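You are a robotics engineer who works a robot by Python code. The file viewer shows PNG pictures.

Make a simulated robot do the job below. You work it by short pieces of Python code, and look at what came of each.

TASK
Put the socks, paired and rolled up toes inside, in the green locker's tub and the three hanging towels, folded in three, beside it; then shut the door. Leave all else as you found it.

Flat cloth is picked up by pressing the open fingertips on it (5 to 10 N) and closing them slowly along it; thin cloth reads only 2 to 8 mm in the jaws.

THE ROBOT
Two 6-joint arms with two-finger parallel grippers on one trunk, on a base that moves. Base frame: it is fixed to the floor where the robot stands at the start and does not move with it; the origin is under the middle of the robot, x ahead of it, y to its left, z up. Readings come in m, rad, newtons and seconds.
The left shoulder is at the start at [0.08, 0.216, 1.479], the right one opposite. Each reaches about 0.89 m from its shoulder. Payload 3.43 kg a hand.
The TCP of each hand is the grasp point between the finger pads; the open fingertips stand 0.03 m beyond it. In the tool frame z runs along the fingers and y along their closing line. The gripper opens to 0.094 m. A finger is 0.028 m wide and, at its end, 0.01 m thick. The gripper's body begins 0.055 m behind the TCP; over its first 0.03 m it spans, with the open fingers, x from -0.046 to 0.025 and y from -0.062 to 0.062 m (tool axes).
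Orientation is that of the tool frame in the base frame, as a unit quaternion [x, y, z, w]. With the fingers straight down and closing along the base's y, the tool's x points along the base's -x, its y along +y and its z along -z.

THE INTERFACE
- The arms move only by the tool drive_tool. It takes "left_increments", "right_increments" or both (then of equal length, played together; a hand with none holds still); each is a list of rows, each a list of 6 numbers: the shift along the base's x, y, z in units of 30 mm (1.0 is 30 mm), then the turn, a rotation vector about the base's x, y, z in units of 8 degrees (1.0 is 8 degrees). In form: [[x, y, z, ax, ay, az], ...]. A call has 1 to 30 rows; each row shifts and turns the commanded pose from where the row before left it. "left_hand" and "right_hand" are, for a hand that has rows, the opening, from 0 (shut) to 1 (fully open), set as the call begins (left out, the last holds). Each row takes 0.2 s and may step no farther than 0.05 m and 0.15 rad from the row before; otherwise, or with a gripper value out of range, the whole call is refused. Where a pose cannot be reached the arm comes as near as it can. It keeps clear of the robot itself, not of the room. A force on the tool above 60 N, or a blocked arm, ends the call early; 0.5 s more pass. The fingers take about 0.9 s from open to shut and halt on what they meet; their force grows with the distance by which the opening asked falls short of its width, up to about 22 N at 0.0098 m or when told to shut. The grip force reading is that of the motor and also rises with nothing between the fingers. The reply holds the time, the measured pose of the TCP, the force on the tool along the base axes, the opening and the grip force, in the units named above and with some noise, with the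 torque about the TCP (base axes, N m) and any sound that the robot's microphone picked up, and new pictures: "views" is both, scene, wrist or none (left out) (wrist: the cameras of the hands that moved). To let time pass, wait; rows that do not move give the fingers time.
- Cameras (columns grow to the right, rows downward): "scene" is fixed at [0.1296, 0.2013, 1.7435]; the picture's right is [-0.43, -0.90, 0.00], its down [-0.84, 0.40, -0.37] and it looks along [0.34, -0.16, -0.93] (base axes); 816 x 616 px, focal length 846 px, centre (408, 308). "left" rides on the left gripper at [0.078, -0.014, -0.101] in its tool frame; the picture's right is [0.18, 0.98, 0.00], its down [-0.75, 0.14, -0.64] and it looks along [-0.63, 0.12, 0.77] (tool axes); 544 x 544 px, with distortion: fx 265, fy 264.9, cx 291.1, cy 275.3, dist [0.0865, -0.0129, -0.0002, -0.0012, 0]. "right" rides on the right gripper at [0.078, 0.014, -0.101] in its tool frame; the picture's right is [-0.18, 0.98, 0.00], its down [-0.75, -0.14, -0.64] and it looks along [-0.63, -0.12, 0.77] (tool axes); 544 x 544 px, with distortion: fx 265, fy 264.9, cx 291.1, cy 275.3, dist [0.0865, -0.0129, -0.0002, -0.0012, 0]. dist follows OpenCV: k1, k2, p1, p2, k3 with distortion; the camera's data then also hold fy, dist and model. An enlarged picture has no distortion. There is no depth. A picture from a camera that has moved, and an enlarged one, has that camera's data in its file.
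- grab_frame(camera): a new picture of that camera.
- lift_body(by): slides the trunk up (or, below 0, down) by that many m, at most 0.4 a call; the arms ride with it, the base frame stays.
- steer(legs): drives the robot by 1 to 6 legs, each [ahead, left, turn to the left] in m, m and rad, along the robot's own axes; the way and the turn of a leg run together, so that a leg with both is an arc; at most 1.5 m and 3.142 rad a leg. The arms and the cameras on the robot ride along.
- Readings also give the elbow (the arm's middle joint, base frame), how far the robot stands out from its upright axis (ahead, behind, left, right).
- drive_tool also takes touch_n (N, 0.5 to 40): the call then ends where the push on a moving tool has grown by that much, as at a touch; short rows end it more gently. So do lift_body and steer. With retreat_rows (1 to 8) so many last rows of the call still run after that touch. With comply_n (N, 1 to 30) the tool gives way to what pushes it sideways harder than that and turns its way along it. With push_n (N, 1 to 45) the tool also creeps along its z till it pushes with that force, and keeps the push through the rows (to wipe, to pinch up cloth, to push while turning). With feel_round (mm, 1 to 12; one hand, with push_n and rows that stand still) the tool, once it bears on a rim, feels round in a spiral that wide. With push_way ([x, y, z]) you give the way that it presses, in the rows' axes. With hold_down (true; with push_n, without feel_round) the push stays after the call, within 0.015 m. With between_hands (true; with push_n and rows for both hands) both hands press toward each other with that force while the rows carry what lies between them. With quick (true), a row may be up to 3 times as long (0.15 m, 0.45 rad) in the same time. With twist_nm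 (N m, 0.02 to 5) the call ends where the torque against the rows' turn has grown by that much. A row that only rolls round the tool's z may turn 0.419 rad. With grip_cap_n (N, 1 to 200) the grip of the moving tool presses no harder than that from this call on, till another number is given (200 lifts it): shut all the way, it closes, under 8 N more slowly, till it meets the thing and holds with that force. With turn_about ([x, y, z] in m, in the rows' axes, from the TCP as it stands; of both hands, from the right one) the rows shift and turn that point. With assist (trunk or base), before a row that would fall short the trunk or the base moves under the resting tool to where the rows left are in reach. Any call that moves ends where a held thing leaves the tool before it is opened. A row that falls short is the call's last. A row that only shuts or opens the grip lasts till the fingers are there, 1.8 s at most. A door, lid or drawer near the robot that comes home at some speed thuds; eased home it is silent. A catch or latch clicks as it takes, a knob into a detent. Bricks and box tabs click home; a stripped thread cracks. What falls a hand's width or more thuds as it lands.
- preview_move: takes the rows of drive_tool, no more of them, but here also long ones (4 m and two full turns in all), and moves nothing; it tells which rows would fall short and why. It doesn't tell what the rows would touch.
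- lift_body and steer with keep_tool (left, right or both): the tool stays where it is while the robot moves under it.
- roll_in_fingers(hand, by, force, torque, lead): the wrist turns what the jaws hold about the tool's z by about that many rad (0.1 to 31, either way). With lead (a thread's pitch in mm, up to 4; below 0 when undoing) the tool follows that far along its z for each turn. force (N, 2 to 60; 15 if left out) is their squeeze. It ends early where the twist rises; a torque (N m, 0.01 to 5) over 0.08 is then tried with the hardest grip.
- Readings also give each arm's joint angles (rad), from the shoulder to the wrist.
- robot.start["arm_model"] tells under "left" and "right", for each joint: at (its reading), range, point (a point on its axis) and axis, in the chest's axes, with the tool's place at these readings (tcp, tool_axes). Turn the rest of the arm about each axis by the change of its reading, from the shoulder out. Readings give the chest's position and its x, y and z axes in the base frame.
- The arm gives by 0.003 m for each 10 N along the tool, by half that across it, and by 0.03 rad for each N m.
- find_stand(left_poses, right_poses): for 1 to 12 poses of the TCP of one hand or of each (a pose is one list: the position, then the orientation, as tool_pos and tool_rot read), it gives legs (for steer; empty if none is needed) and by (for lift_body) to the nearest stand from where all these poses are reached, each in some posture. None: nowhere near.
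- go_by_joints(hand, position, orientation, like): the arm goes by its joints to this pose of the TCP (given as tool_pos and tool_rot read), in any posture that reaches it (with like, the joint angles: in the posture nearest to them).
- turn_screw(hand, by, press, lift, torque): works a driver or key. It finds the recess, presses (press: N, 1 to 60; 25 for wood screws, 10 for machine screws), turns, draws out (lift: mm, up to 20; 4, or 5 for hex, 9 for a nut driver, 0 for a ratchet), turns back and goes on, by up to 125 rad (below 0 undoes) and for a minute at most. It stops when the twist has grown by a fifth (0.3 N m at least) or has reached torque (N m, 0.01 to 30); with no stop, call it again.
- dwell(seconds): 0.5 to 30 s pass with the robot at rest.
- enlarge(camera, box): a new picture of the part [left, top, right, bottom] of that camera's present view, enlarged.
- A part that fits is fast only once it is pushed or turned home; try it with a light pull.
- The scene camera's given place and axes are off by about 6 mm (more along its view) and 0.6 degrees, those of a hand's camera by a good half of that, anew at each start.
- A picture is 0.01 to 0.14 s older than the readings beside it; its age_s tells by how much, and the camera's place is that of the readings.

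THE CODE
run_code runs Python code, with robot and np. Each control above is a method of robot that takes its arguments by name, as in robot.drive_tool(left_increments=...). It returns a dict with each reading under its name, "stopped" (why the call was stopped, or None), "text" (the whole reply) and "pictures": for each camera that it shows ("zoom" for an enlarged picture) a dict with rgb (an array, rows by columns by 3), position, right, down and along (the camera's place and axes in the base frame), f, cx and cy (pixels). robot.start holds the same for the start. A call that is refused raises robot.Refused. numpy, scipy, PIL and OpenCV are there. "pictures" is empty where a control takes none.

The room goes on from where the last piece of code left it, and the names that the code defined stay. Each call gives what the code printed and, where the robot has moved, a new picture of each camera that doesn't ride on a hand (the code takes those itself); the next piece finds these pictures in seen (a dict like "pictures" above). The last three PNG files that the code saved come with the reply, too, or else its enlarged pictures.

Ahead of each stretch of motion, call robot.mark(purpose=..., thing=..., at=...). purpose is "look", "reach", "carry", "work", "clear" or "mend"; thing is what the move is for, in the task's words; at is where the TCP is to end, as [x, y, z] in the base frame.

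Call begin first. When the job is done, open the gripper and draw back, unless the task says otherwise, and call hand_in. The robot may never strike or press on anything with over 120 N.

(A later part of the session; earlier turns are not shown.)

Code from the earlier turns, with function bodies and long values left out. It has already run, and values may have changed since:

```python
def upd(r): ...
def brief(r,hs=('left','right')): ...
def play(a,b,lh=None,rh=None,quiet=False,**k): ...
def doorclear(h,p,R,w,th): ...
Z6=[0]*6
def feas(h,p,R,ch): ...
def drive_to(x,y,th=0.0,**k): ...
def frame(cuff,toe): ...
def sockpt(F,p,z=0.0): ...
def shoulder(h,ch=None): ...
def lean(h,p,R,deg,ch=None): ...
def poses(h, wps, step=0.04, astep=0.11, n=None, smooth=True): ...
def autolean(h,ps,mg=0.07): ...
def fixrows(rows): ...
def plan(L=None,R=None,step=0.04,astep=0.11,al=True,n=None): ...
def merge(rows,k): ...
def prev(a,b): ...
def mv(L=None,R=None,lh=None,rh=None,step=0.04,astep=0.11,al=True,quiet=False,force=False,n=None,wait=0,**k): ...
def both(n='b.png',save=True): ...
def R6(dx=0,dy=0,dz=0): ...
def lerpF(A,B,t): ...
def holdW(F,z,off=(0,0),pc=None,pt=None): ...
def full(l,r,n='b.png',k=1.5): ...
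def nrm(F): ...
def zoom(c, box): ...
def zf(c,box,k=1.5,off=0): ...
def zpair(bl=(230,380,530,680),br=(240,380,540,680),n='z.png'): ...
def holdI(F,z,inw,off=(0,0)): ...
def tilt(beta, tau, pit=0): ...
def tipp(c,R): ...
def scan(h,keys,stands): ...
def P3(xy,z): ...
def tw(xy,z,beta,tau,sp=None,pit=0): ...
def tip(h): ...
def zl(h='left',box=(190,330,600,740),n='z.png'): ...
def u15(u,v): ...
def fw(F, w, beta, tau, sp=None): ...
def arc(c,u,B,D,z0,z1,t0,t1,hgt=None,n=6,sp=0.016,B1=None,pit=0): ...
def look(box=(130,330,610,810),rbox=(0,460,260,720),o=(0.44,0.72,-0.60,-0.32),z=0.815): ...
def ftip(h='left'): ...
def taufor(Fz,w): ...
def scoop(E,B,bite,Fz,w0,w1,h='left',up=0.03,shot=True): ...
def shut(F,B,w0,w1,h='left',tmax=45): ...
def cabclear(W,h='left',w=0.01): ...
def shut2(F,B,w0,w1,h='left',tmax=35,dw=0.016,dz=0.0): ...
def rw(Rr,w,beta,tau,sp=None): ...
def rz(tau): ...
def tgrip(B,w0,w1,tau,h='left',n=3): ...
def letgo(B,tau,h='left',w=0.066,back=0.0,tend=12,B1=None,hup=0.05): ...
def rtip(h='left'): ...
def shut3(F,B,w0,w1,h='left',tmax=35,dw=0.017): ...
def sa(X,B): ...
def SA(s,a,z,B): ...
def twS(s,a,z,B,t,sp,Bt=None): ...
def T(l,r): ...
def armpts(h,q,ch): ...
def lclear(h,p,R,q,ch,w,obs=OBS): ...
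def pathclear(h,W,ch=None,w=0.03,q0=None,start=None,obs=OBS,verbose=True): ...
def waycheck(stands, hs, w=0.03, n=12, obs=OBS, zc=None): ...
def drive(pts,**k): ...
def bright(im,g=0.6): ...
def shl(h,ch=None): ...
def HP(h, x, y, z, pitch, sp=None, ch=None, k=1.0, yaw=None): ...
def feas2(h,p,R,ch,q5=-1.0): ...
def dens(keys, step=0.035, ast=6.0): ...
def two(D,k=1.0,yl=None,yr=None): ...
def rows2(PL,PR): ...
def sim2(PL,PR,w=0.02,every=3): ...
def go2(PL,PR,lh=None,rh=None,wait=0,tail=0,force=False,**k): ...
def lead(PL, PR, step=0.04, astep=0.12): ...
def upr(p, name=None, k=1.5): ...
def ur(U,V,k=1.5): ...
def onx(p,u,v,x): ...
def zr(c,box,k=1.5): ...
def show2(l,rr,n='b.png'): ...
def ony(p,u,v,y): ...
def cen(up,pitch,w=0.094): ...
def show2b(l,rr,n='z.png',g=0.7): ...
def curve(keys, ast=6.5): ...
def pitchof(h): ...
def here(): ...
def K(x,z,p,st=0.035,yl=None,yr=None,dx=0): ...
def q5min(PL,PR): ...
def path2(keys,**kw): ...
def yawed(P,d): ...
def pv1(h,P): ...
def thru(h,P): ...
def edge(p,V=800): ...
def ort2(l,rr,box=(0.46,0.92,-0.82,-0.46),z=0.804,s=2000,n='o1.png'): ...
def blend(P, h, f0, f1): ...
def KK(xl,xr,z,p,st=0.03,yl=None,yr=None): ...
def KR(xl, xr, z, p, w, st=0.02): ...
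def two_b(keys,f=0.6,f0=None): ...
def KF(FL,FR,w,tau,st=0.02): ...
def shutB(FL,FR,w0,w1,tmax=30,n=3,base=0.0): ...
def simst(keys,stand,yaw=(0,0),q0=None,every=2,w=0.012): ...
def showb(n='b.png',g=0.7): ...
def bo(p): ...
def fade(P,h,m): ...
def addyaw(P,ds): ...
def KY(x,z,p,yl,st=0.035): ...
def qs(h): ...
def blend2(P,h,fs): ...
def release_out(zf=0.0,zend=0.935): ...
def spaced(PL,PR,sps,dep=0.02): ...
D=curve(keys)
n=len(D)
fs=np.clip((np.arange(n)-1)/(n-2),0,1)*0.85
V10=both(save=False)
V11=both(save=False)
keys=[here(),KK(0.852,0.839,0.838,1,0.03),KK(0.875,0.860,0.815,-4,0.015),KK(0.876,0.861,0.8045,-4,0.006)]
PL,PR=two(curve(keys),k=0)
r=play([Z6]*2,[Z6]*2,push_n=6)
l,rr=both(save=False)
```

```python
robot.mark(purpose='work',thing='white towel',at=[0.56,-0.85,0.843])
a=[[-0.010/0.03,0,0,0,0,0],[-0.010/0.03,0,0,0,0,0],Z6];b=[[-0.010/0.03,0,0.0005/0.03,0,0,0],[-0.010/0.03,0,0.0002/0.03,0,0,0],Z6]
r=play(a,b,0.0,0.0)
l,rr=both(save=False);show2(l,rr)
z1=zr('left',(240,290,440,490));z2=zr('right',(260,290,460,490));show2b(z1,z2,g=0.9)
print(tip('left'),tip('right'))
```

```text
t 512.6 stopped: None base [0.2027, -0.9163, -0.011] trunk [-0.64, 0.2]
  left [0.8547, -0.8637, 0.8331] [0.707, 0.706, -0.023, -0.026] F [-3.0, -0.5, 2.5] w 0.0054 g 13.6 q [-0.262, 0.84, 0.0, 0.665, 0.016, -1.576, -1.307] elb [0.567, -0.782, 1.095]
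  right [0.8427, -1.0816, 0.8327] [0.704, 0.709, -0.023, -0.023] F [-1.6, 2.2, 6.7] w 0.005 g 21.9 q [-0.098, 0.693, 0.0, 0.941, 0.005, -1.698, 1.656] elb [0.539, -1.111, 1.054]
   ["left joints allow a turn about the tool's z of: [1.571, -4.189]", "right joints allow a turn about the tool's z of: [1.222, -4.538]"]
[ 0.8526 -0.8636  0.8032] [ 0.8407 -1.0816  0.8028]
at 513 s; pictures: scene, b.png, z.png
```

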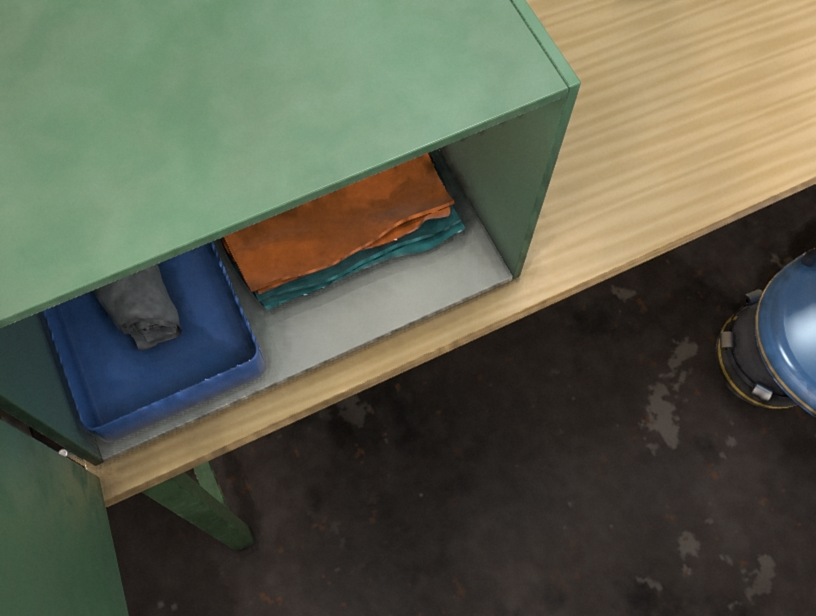

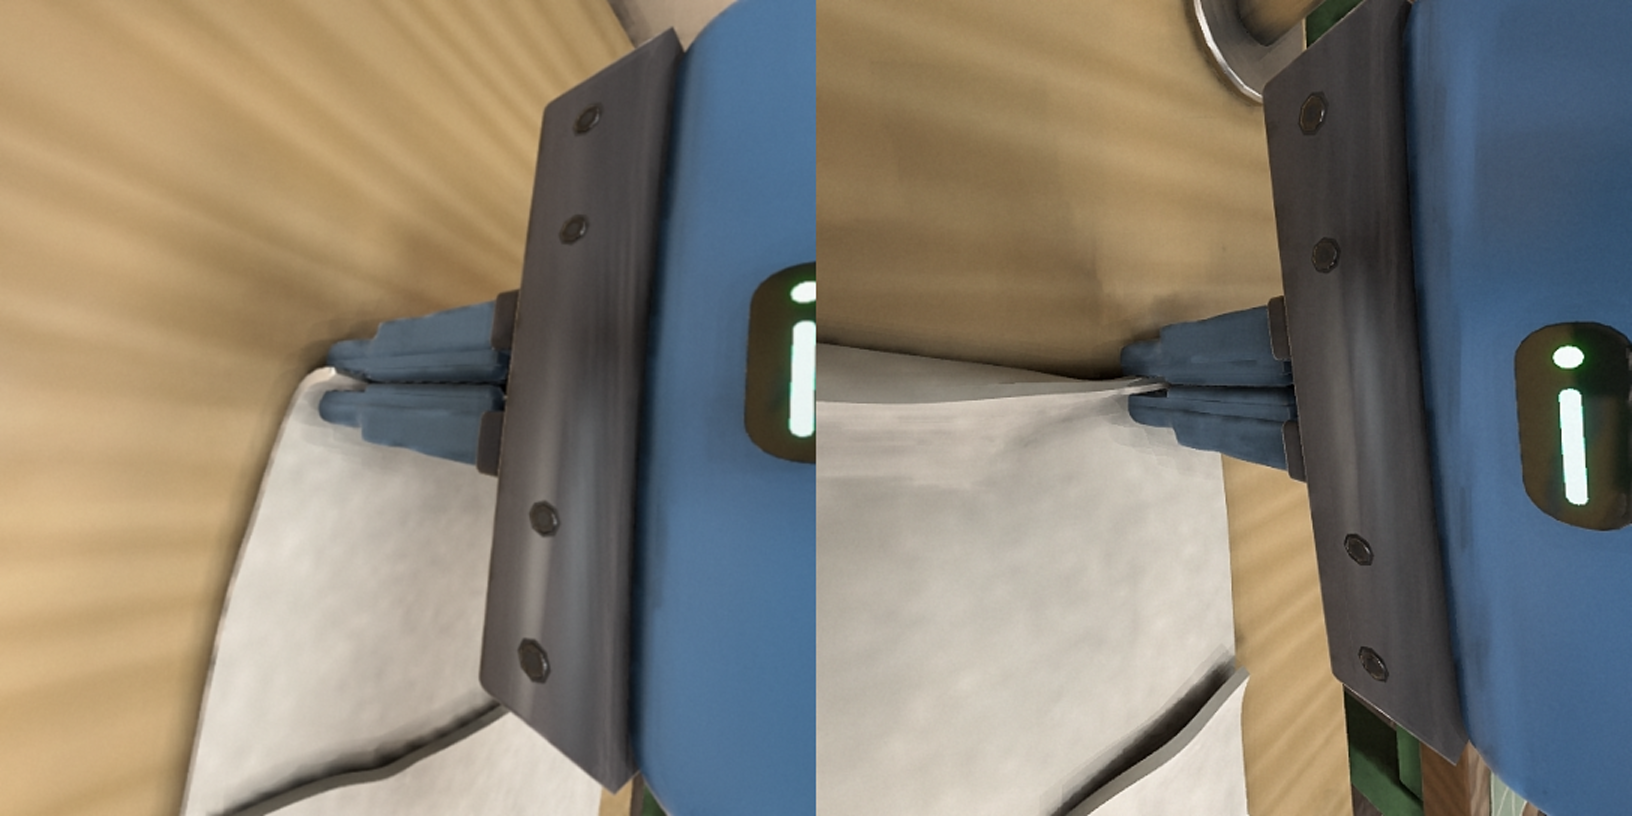

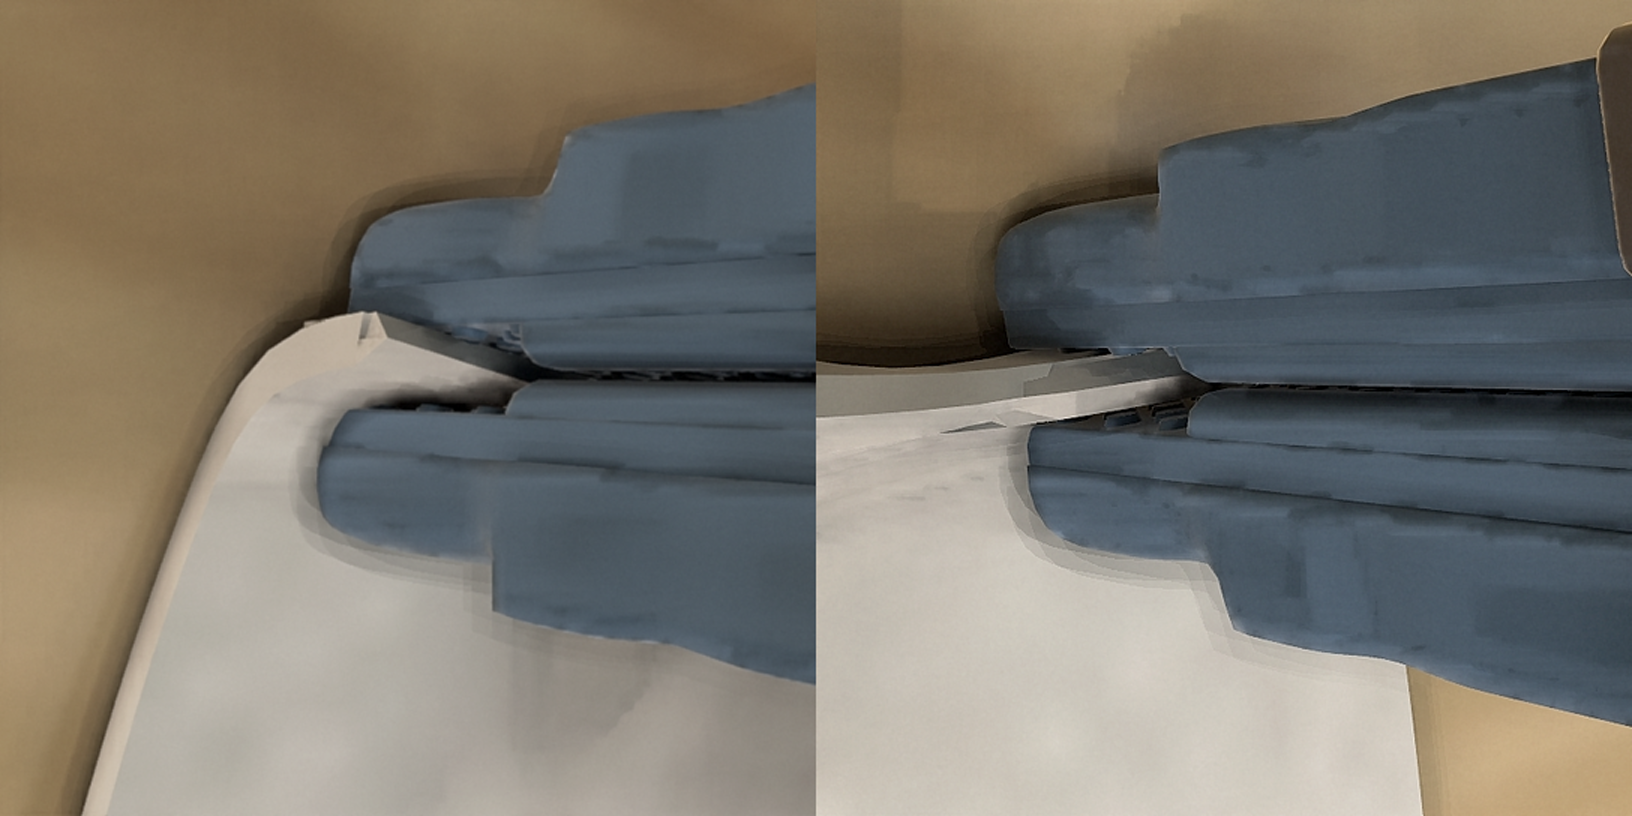

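```python
keys=[here(),(0.842,-0.863,0.825,0.830,-1.081,0.825,0,0.015),(0.791,-0.861,0.878,0.780,-1.079,0.876,10,0.025),(0.724,-0.857,0.920,0.715,-1.075,0.917,24,0.025),(0.659,-0.853,0.882,0.652,-1.071,0.880,36,0.025),(0.611,-0.851,0.836,0.605,-1.069,0.836,44,0.02),(0.593,-0.850,0.823,0.587,-1.068,0.823,46,0.01)]
YL,YR=-0.850,-1.068
PL,PR=two(curve(keys));PL=blend(PL,'left',1,0.6);PR=blend(PR,'right',1,0.6);sim2(PL,PR,every=3)
r=go2(PL,PR)
l,rr=both(save=False);show2(l,rr);ort2(l,rr,z=0.811,box=(0.48,0.78,-1.13,-0.79),s=2400)
```

```text
0  [ 0.848 -0.863  0.815] e0.000 m0.36 j5 dq0.19 c0.559 [ 0.01 -1.65] [ 0.836 -1.081  0.815] e0.000 m0.26 j5 dq0.13 c0.861 [ 0.   -1.74] hh 0.048 zmin 0.815
3  [ 0.806 -0.862  0.865] e0.000 m0.17 j5 dq0.20 c0.558 [-0.04 -1.84] [ 0.795 -1.08   0.864] e0.000 m0.12 j5 dq0.18 c0.859 [-0.01 -1.88] hh 0.048 zmin 0.861
6  [ 0.747 -0.858  0.913] e0.000 m0.11 j5 dq0.15 c0.558 [-0.11 -1.89] [ 0.737 -1.076  0.91 ] e0.000 m0.10 j5 dq0.14 c0.857 [-0.04 -1.91] hh 0.049 zmin 0.903
9  [ 0.682 -0.854  0.901] e0.000 m0.34 j5 dq0.12 c0.554 [-0.2  -1.67] [ 0.675 -1.072  0.898] e0.000 m0.27 j3 dq0.14 c0.854 [-0.09 -1.64] hh 0.053 zmin 0.887
12  [ 0.631 -0.852  0.856] e0.000 m0.32 j3 dq0.12 c0.535 [-0.3 -1.3] [ 0.625 -1.07   0.855] e0.000 m0.24 j3 dq0.14 c0.853 [-0.16 -1.22] hh 0.058 zmin 0.842
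15  [ 0.599 -0.85   0.827] e0.000 m0.35 j3 dq0.05 c0.517 [-0.4  -1.08] [ 0.594 -1.068  0.827] e0.000 m0.29 j3 dq0.06 c0.854 [-0.23 -0.95] hh 0.064 zmin 0.813
16  [ 0.593 -0.85   0.823] e0.000 m0.35 j3 dq0.03 c0.514 [-0.41 -1.04] [ 0.587 -1.068  0.823] e0.000 m0.29 j3 dq0.04 c0.854 [-0.25 -0.92] hh 0.066 zmin 0.809
t 516.5 stopped: None base [0.2028, -0.9163, -0.011] trunk [-0.64, 0.2]
  left [0.5725, -0.8465, 0.8411] [0.707, 0.591, 0.25, 0.298] F [0.9, -1.6, -4.2] w 0.0046 g 22.7 q [-0.674, -0.476, 0.0, 2.208, -0.412, -1.037, -0.99] elb [0.179, -0.62, 0.97]
  right [0.5654, -1.0698, 0.8393] [0.624, 0.676, 0.29, 0.263] F [1.0, 4.5, 1.4] w 0.0046 g 22.2 q [-0.365, -0.595, 0.0, 2.262, -0.248, -0.897, 1.925] elb [0.119, -1.196, 0.988]
   ["left joints allow a turn about the tool's z of: [1.92, -3.84]", "right joints allow a turn about the tool's z of: [1.047, -4.887]"]
at 516 s; pictures: scene, b.png, o1.png
```

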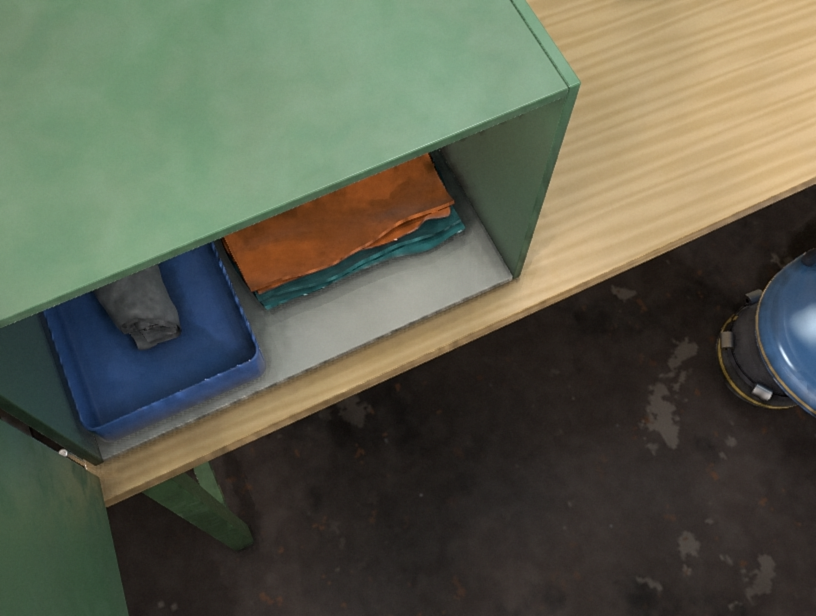

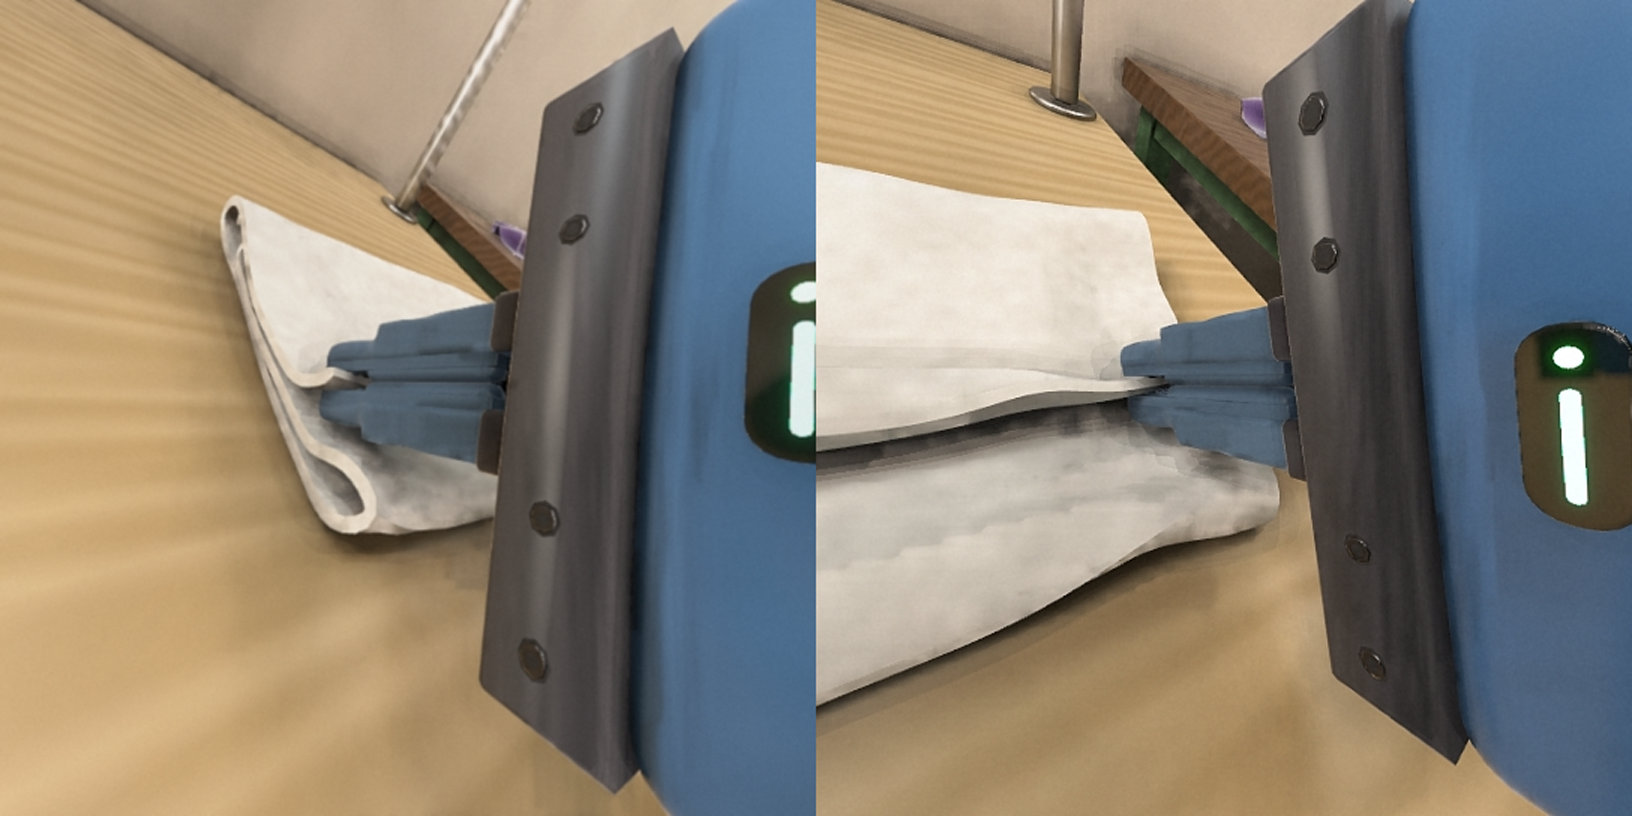

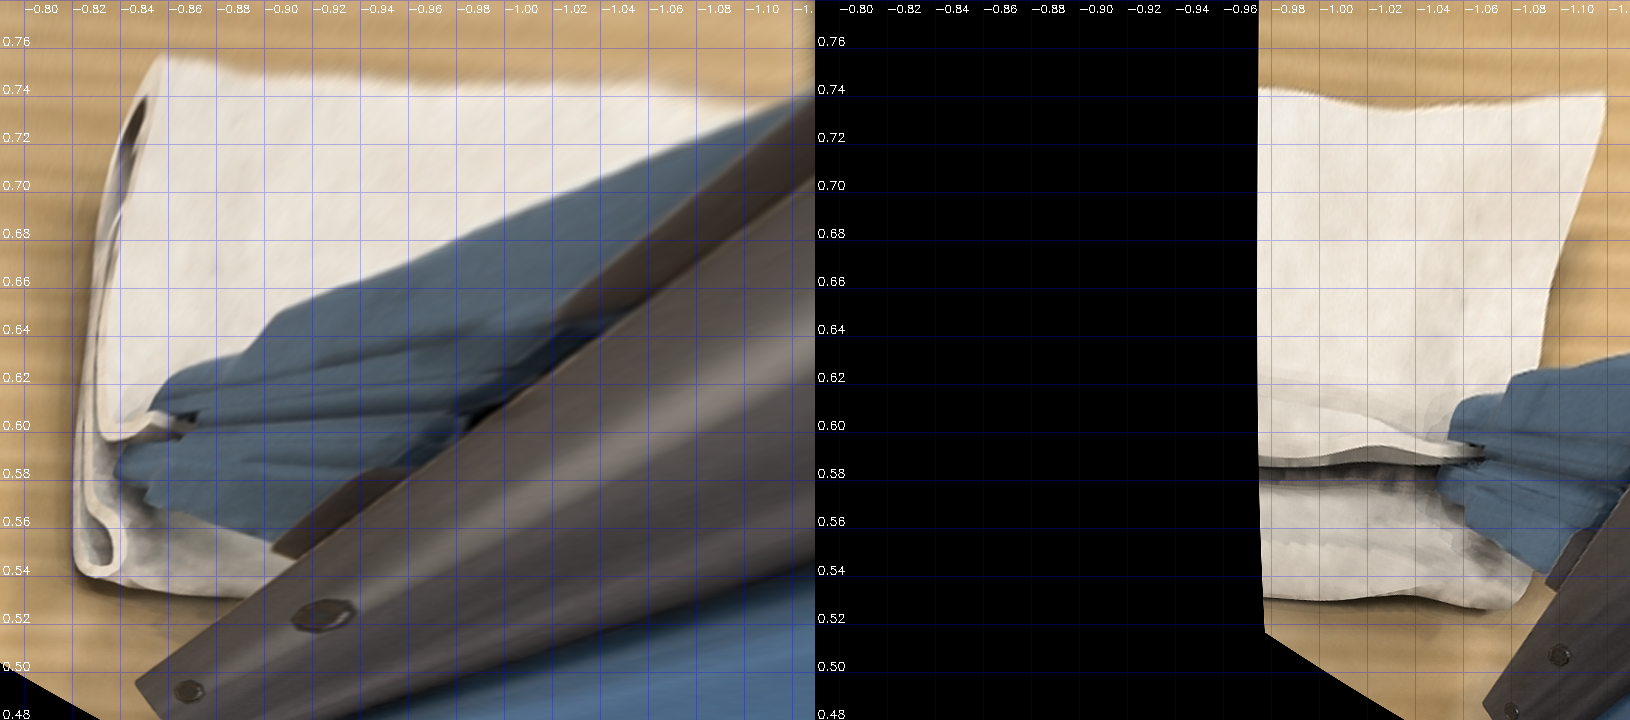

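```python
PL,PR=two_b([here(),KK(0.582,0.574,0.8245,46,0.008,-0.848,-1.067)])
r=go2(PL,PR)
YL,YR=-0.846,-1.062
rl,rr_=rtip('left'),rtip('right');print(rl,rr_)
w=0.056
keys=[here(),KR(rl[0],rr_[0],0.824,45,w,0.012),KR(rl[0]-0.026,rr_[0]-0.028,0.832,38,w,0.014),KR(0.524,0.514,0.836,26,w,0.014)]
PL,PR=two_b(keys);sim2(PL,PR,w=w,every=2)
robot.mark(purpose='reach',thing='white towel',at=[0.55,-0.843,0.838])
r=go2(PL,PR,lh=w/0.094,rh=w/0.094)
l,rr=both(save=False);show2(l,rr);ort2(l,rr,z=0.811,box=(0.48,0.78,-1.13,-0.79),s=2400)
```

```text
t 517.7 stopped: None base [0.2028, -0.9163, -0.011] trunk [-0.64, 0.2]
  left [0.5608, -0.844, 0.8454] [0.706, 0.59, 0.252, 0.301] F [1.0, -2.1, -4.2] w 0.0046 g 22.0 q [-0.705, -0.51, 0.0, 2.238, -0.438, -1.04, -0.951] elb [0.173, -0.609, 0.975]
  right [0.5524, -1.0698, 0.8457] [0.621, 0.681, 0.288, 0.26] F [1.3, 3.5, -0.1] w 0.0046 g 22.3 q [-0.393, -0.63, 0.0, 2.3, -0.264, -0.913, 1.944] elb [0.11, -1.204, 0.994]
   ["left joints allow a turn about the tool's z of: [1.92, -3.84]", "right joints allow a turn about the tool's z of: [1.047, -4.887]"]
[ 0.5806 -0.8475  0.823 ] [ 0.5722 -1.0679  0.8231]
0  [ 0.595 -0.847  0.834] e0.000 m0.32 j3 dq0.07 c0.515 [-0.4  -1.07] [ 0.586 -1.065  0.834] e0.000 m0.26 j3 dq0.05 c0.851 [-0.25 -0.96] hh 0.066 zmin 0.807
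2  [ 0.599 -0.846  0.845] e0.000 m0.28 j3 dq0.04 c0.520 [-0.36 -1.14] [ 0.59  -1.062  0.845] e0.000 m0.22 j3 dq0.04 c0.848 [-0.23 -1.04] hh 0.064 zmin 0.819
4  [ 0.574 -0.846  0.849] e0.000 m0.21 j3 dq0.10 c0.519 [-0.28 -1.33] [ 0.563 -1.062  0.849] e0.000 m0.15 j3 dq0.11 c0.847 [-0.18 -1.24] hh 0.061 zmin 0.826
6  [ 0.549 -0.846  0.848] e0.000 m0.18 j3 dq0.14 c0.525 [-0.19 -1.59] [ 0.539 -1.062  0.848] e0.000 m0.11 j3 dq0.15 c0.845 [-0.12 -1.52] hh 0.055 zmin 0.832
t 519.5 stopped: None base [0.2028, -0.9163, -0.011] trunk [-0.64, 0.2]
  left [0.5364, -0.843, 0.8756] [0.754, 0.617, 0.142, 0.175] F [-1.1, -2.7, -4.3] w 0.0564 g 0.1 q [-0.628, -0.375, 0.0, 2.386, -0.185, -1.593, -1.18] elb [0.204, -0.646, 0.958]
  right [0.5265, -1.0629, 0.8753] [0.65, 0.725, 0.167, 0.151] F [0.4, 3.7, -2.9] w 0.0559 g 0.0 q [-0.389, -0.494, 0.0, 2.459, -0.122, -1.524, 1.824] elb [0.151, -1.187, 0.972]
   ["left joints allow a turn about the tool's z of: [1.745, -4.189]", "right joints allow a turn about the tool's z of: [1.047, -4.712]"]
at 520 s; pictures: scene, b.png, o1.png
```

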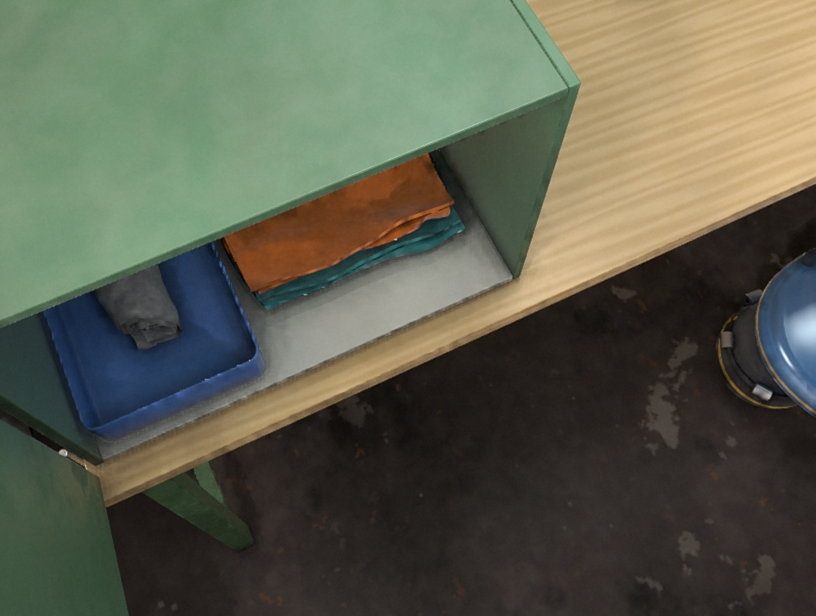

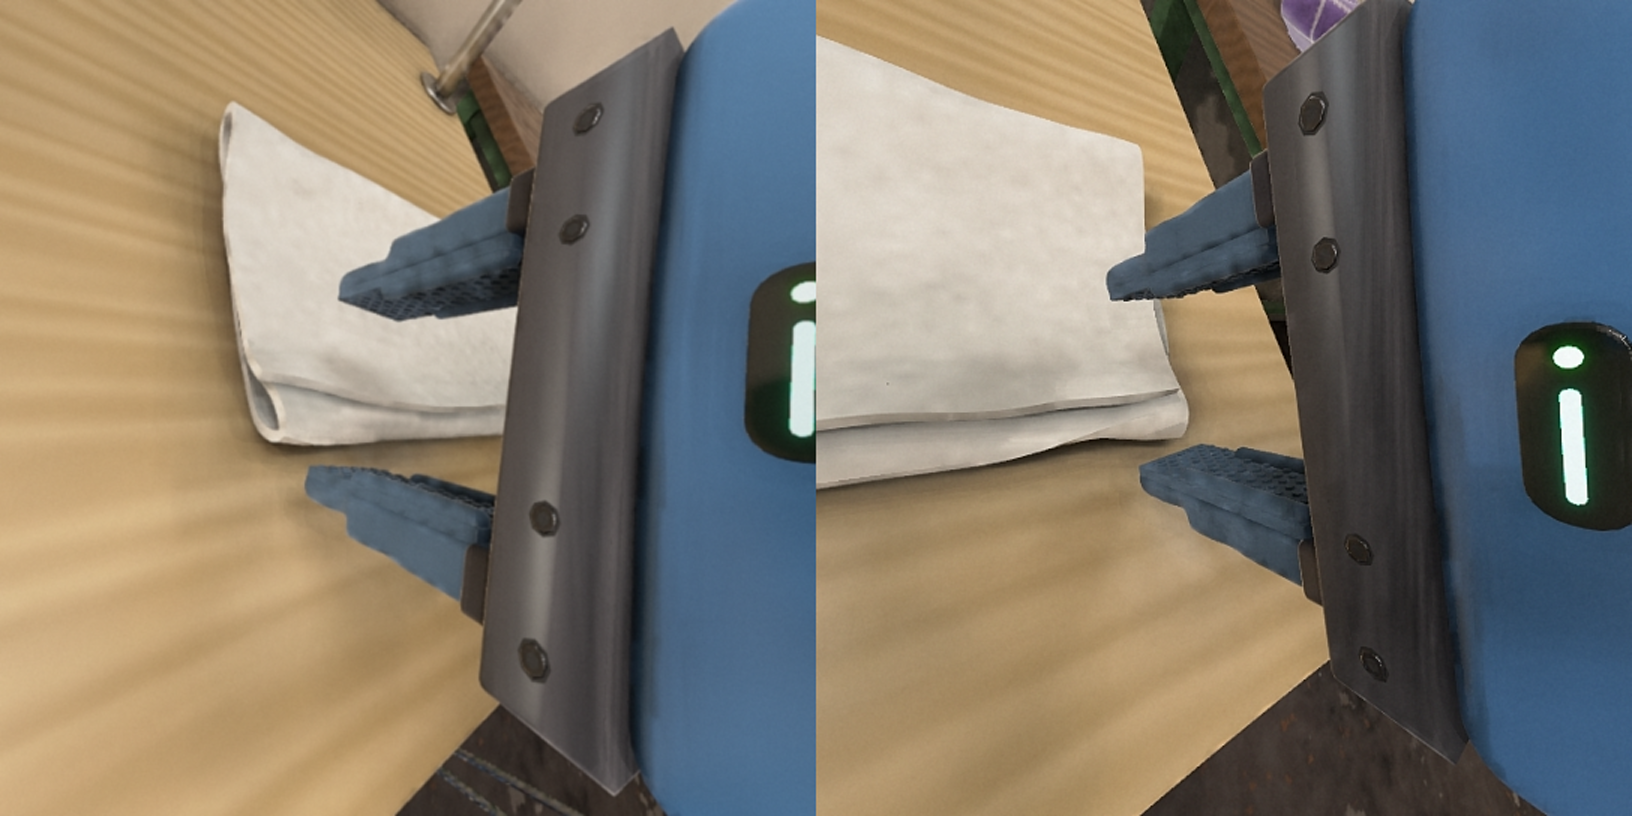

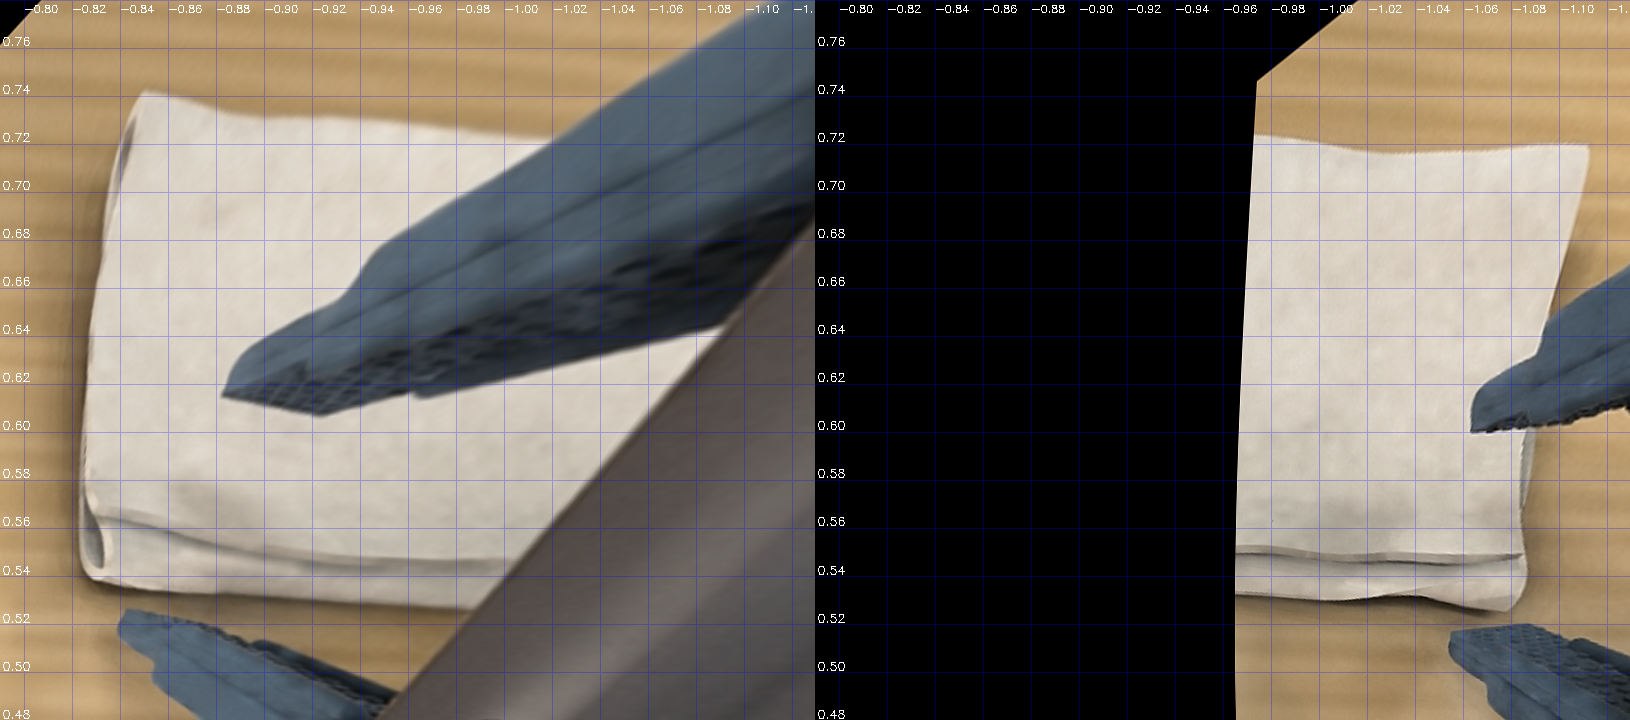

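```python
YL,YR=-0.843,-1.038
FL=np.array([0.590,YL,0.809]);FR=np.array([0.581,YR,0.809]);w0=0.064;t0=taufor(FL[2],w0);print(t0)
keys=[here(),KF(FL+[0,0,0.016],FR+[0,0,0.016],w0,t0+3,0.015),KF(FL,FR,w0,t0,0.006)]
PL,PR=two_b(keys,1.0,0.6);sim2(PL,PR,w=w0,every=1)
sim2(*two([np.array(KF(FL,FR,0.008,30)[:7])],k=0))
robot.mark(purpose='reach',thing='white towel',at=[float(x) for x in PL[-1][0]])
r=go2(PL,PR,lh=w0/0.094,rh=w0/0.094)
l,rr=both(save=False);show2(l,rr)
```

```text
6.844669753775713
0  [ 0.554 -0.844  0.836] e0.000 m0.26 j3 dq0.16 c0.537 [-0.13 -1.75] [ 0.545 -1.049  0.835] e0.000 m0.19 j3 dq0.19 c0.829 [-0.09 -1.71] hh 0.038 zmin 0.823
1  [ 0.558 -0.843  0.825] e0.000 m0.16 j5 dq0.09 c0.543 [-0.09 -1.84] [ 0.549 -1.04   0.825] e0.000 m0.18 j5 dq0.11 c0.819 [-0.07 -1.82] hh 0.026 zmin 0.816
2  [ 0.558 -0.843  0.816] e0.000 m0.14 j5 dq0.04 c0.545 [-0.07 -1.87] [ 0.549 -1.038  0.816] e0.000 m0.15 j5 dq0.04 c0.817 [-0.05 -1.86] hh 0.024 zmin 0.810
3  [ 0.558 -0.843  0.81 ] e0.000 m0.13 j5 dq0.03 c0.546 [-0.06 -1.88] [ 0.549 -1.038  0.81 ] e0.000 m0.14 j5 dq0.03 c0.817 [-0.05 -1.87] hh 0.024 zmin 0.804
4  [ 0.558 -0.843  0.805] e0.000 m0.13 j5 dq0.04 c0.547 [-0.06 -1.88] [ 0.549 -1.038  0.805] e0.000 m0.14 j5 dq0.03 c0.818 [-0.05 -1.86] hh 0.025 zmin 0.800
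0  [ 0.587 -0.843  0.807] e0.000 m0.37 j3 dq0.23 c0.527 [-0.31 -1.44] [ 0.578 -1.038  0.807] e0.000 m0.31 j3 dq0.23 c0.818 [-0.25 -1.37] hh 0.025 zmin 0.797
t 521.1 stopped: None base [0.2027, -0.9164, -0.011] trunk [-0.64, 0.2]
  left [0.5546, -0.8436, 0.8362] [0.704, 0.708, 0.043, 0.042] F [-3.8, -3.5, 0.0] w 0.0643 g 0.1 q [-0.51, -0.161, 0.0, 2.147, -0.063, -1.881, -1.073] elb [0.264, -0.693, 0.945]
  right [0.5452, -1.0377, 0.8357] [0.704, 0.708, 0.041, 0.044] F [0.1, 4.1, 3.0] w 0.064 g 0.7 q [-0.393, -0.23, 0.0, 2.206, -0.051, -1.868, 1.936] elb [0.237, -1.153, 0.948]
   ["left joints allow a turn about the tool's z of: [1.92, -4.014]", "right joints allow a turn about the tool's z of: [1.047, -4.887]"]
at 521 s; pictures: scene, b.png
```

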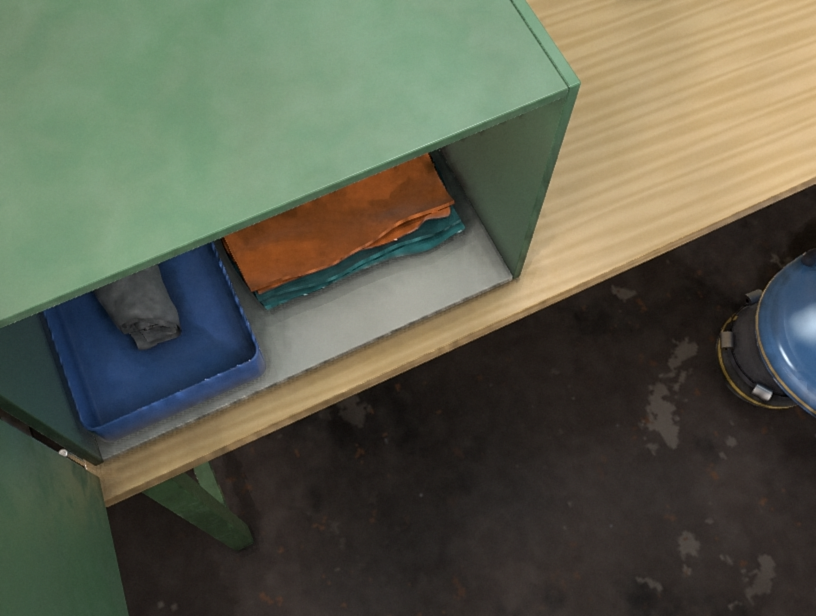

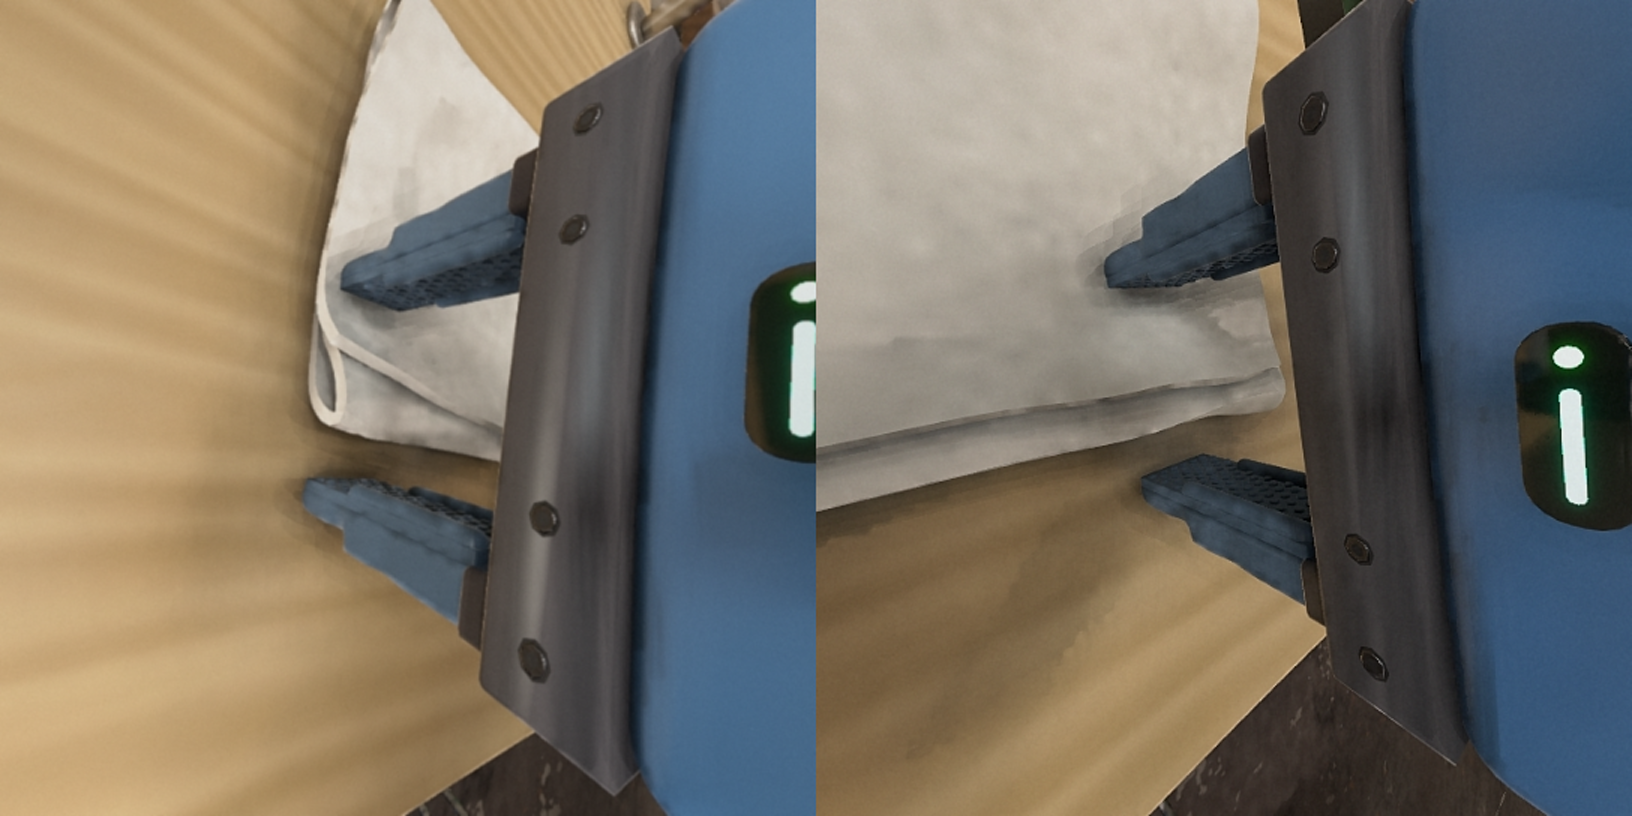

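```python
robot.mark(purpose='carry',thing='white towel',at=[0.555,0.177,0.875])
r=shutB(FL+[0,0,0.0005],FR+[0,0,0.0005],w0,0.009,tmax=28,n=3)
l,rr=both(save=False);show2(l,rr)
z1=zr('left',(240,290,440,490));z2=zr('right',(260,290,460,490));show2b(z1,z2,g=0.9)
```

```text
w 0.0454 0.0461 F [-4.0, -3.3, 0.0] [-1.4, 4.1, 2.9] g 0.0 0.4
  w 0.0277 0.0275 F [-2.2, -1.5, 1.6] [-2.5, 4.2, 3.0] g 3.6 0.3
  w 0.0125 0.0124 F [-3.2, -3.3, 4.4] [-1.1, 4.8, 3.3] g 21.0 19.7
at 525 s; pictures: scene, b.png, z.png
```

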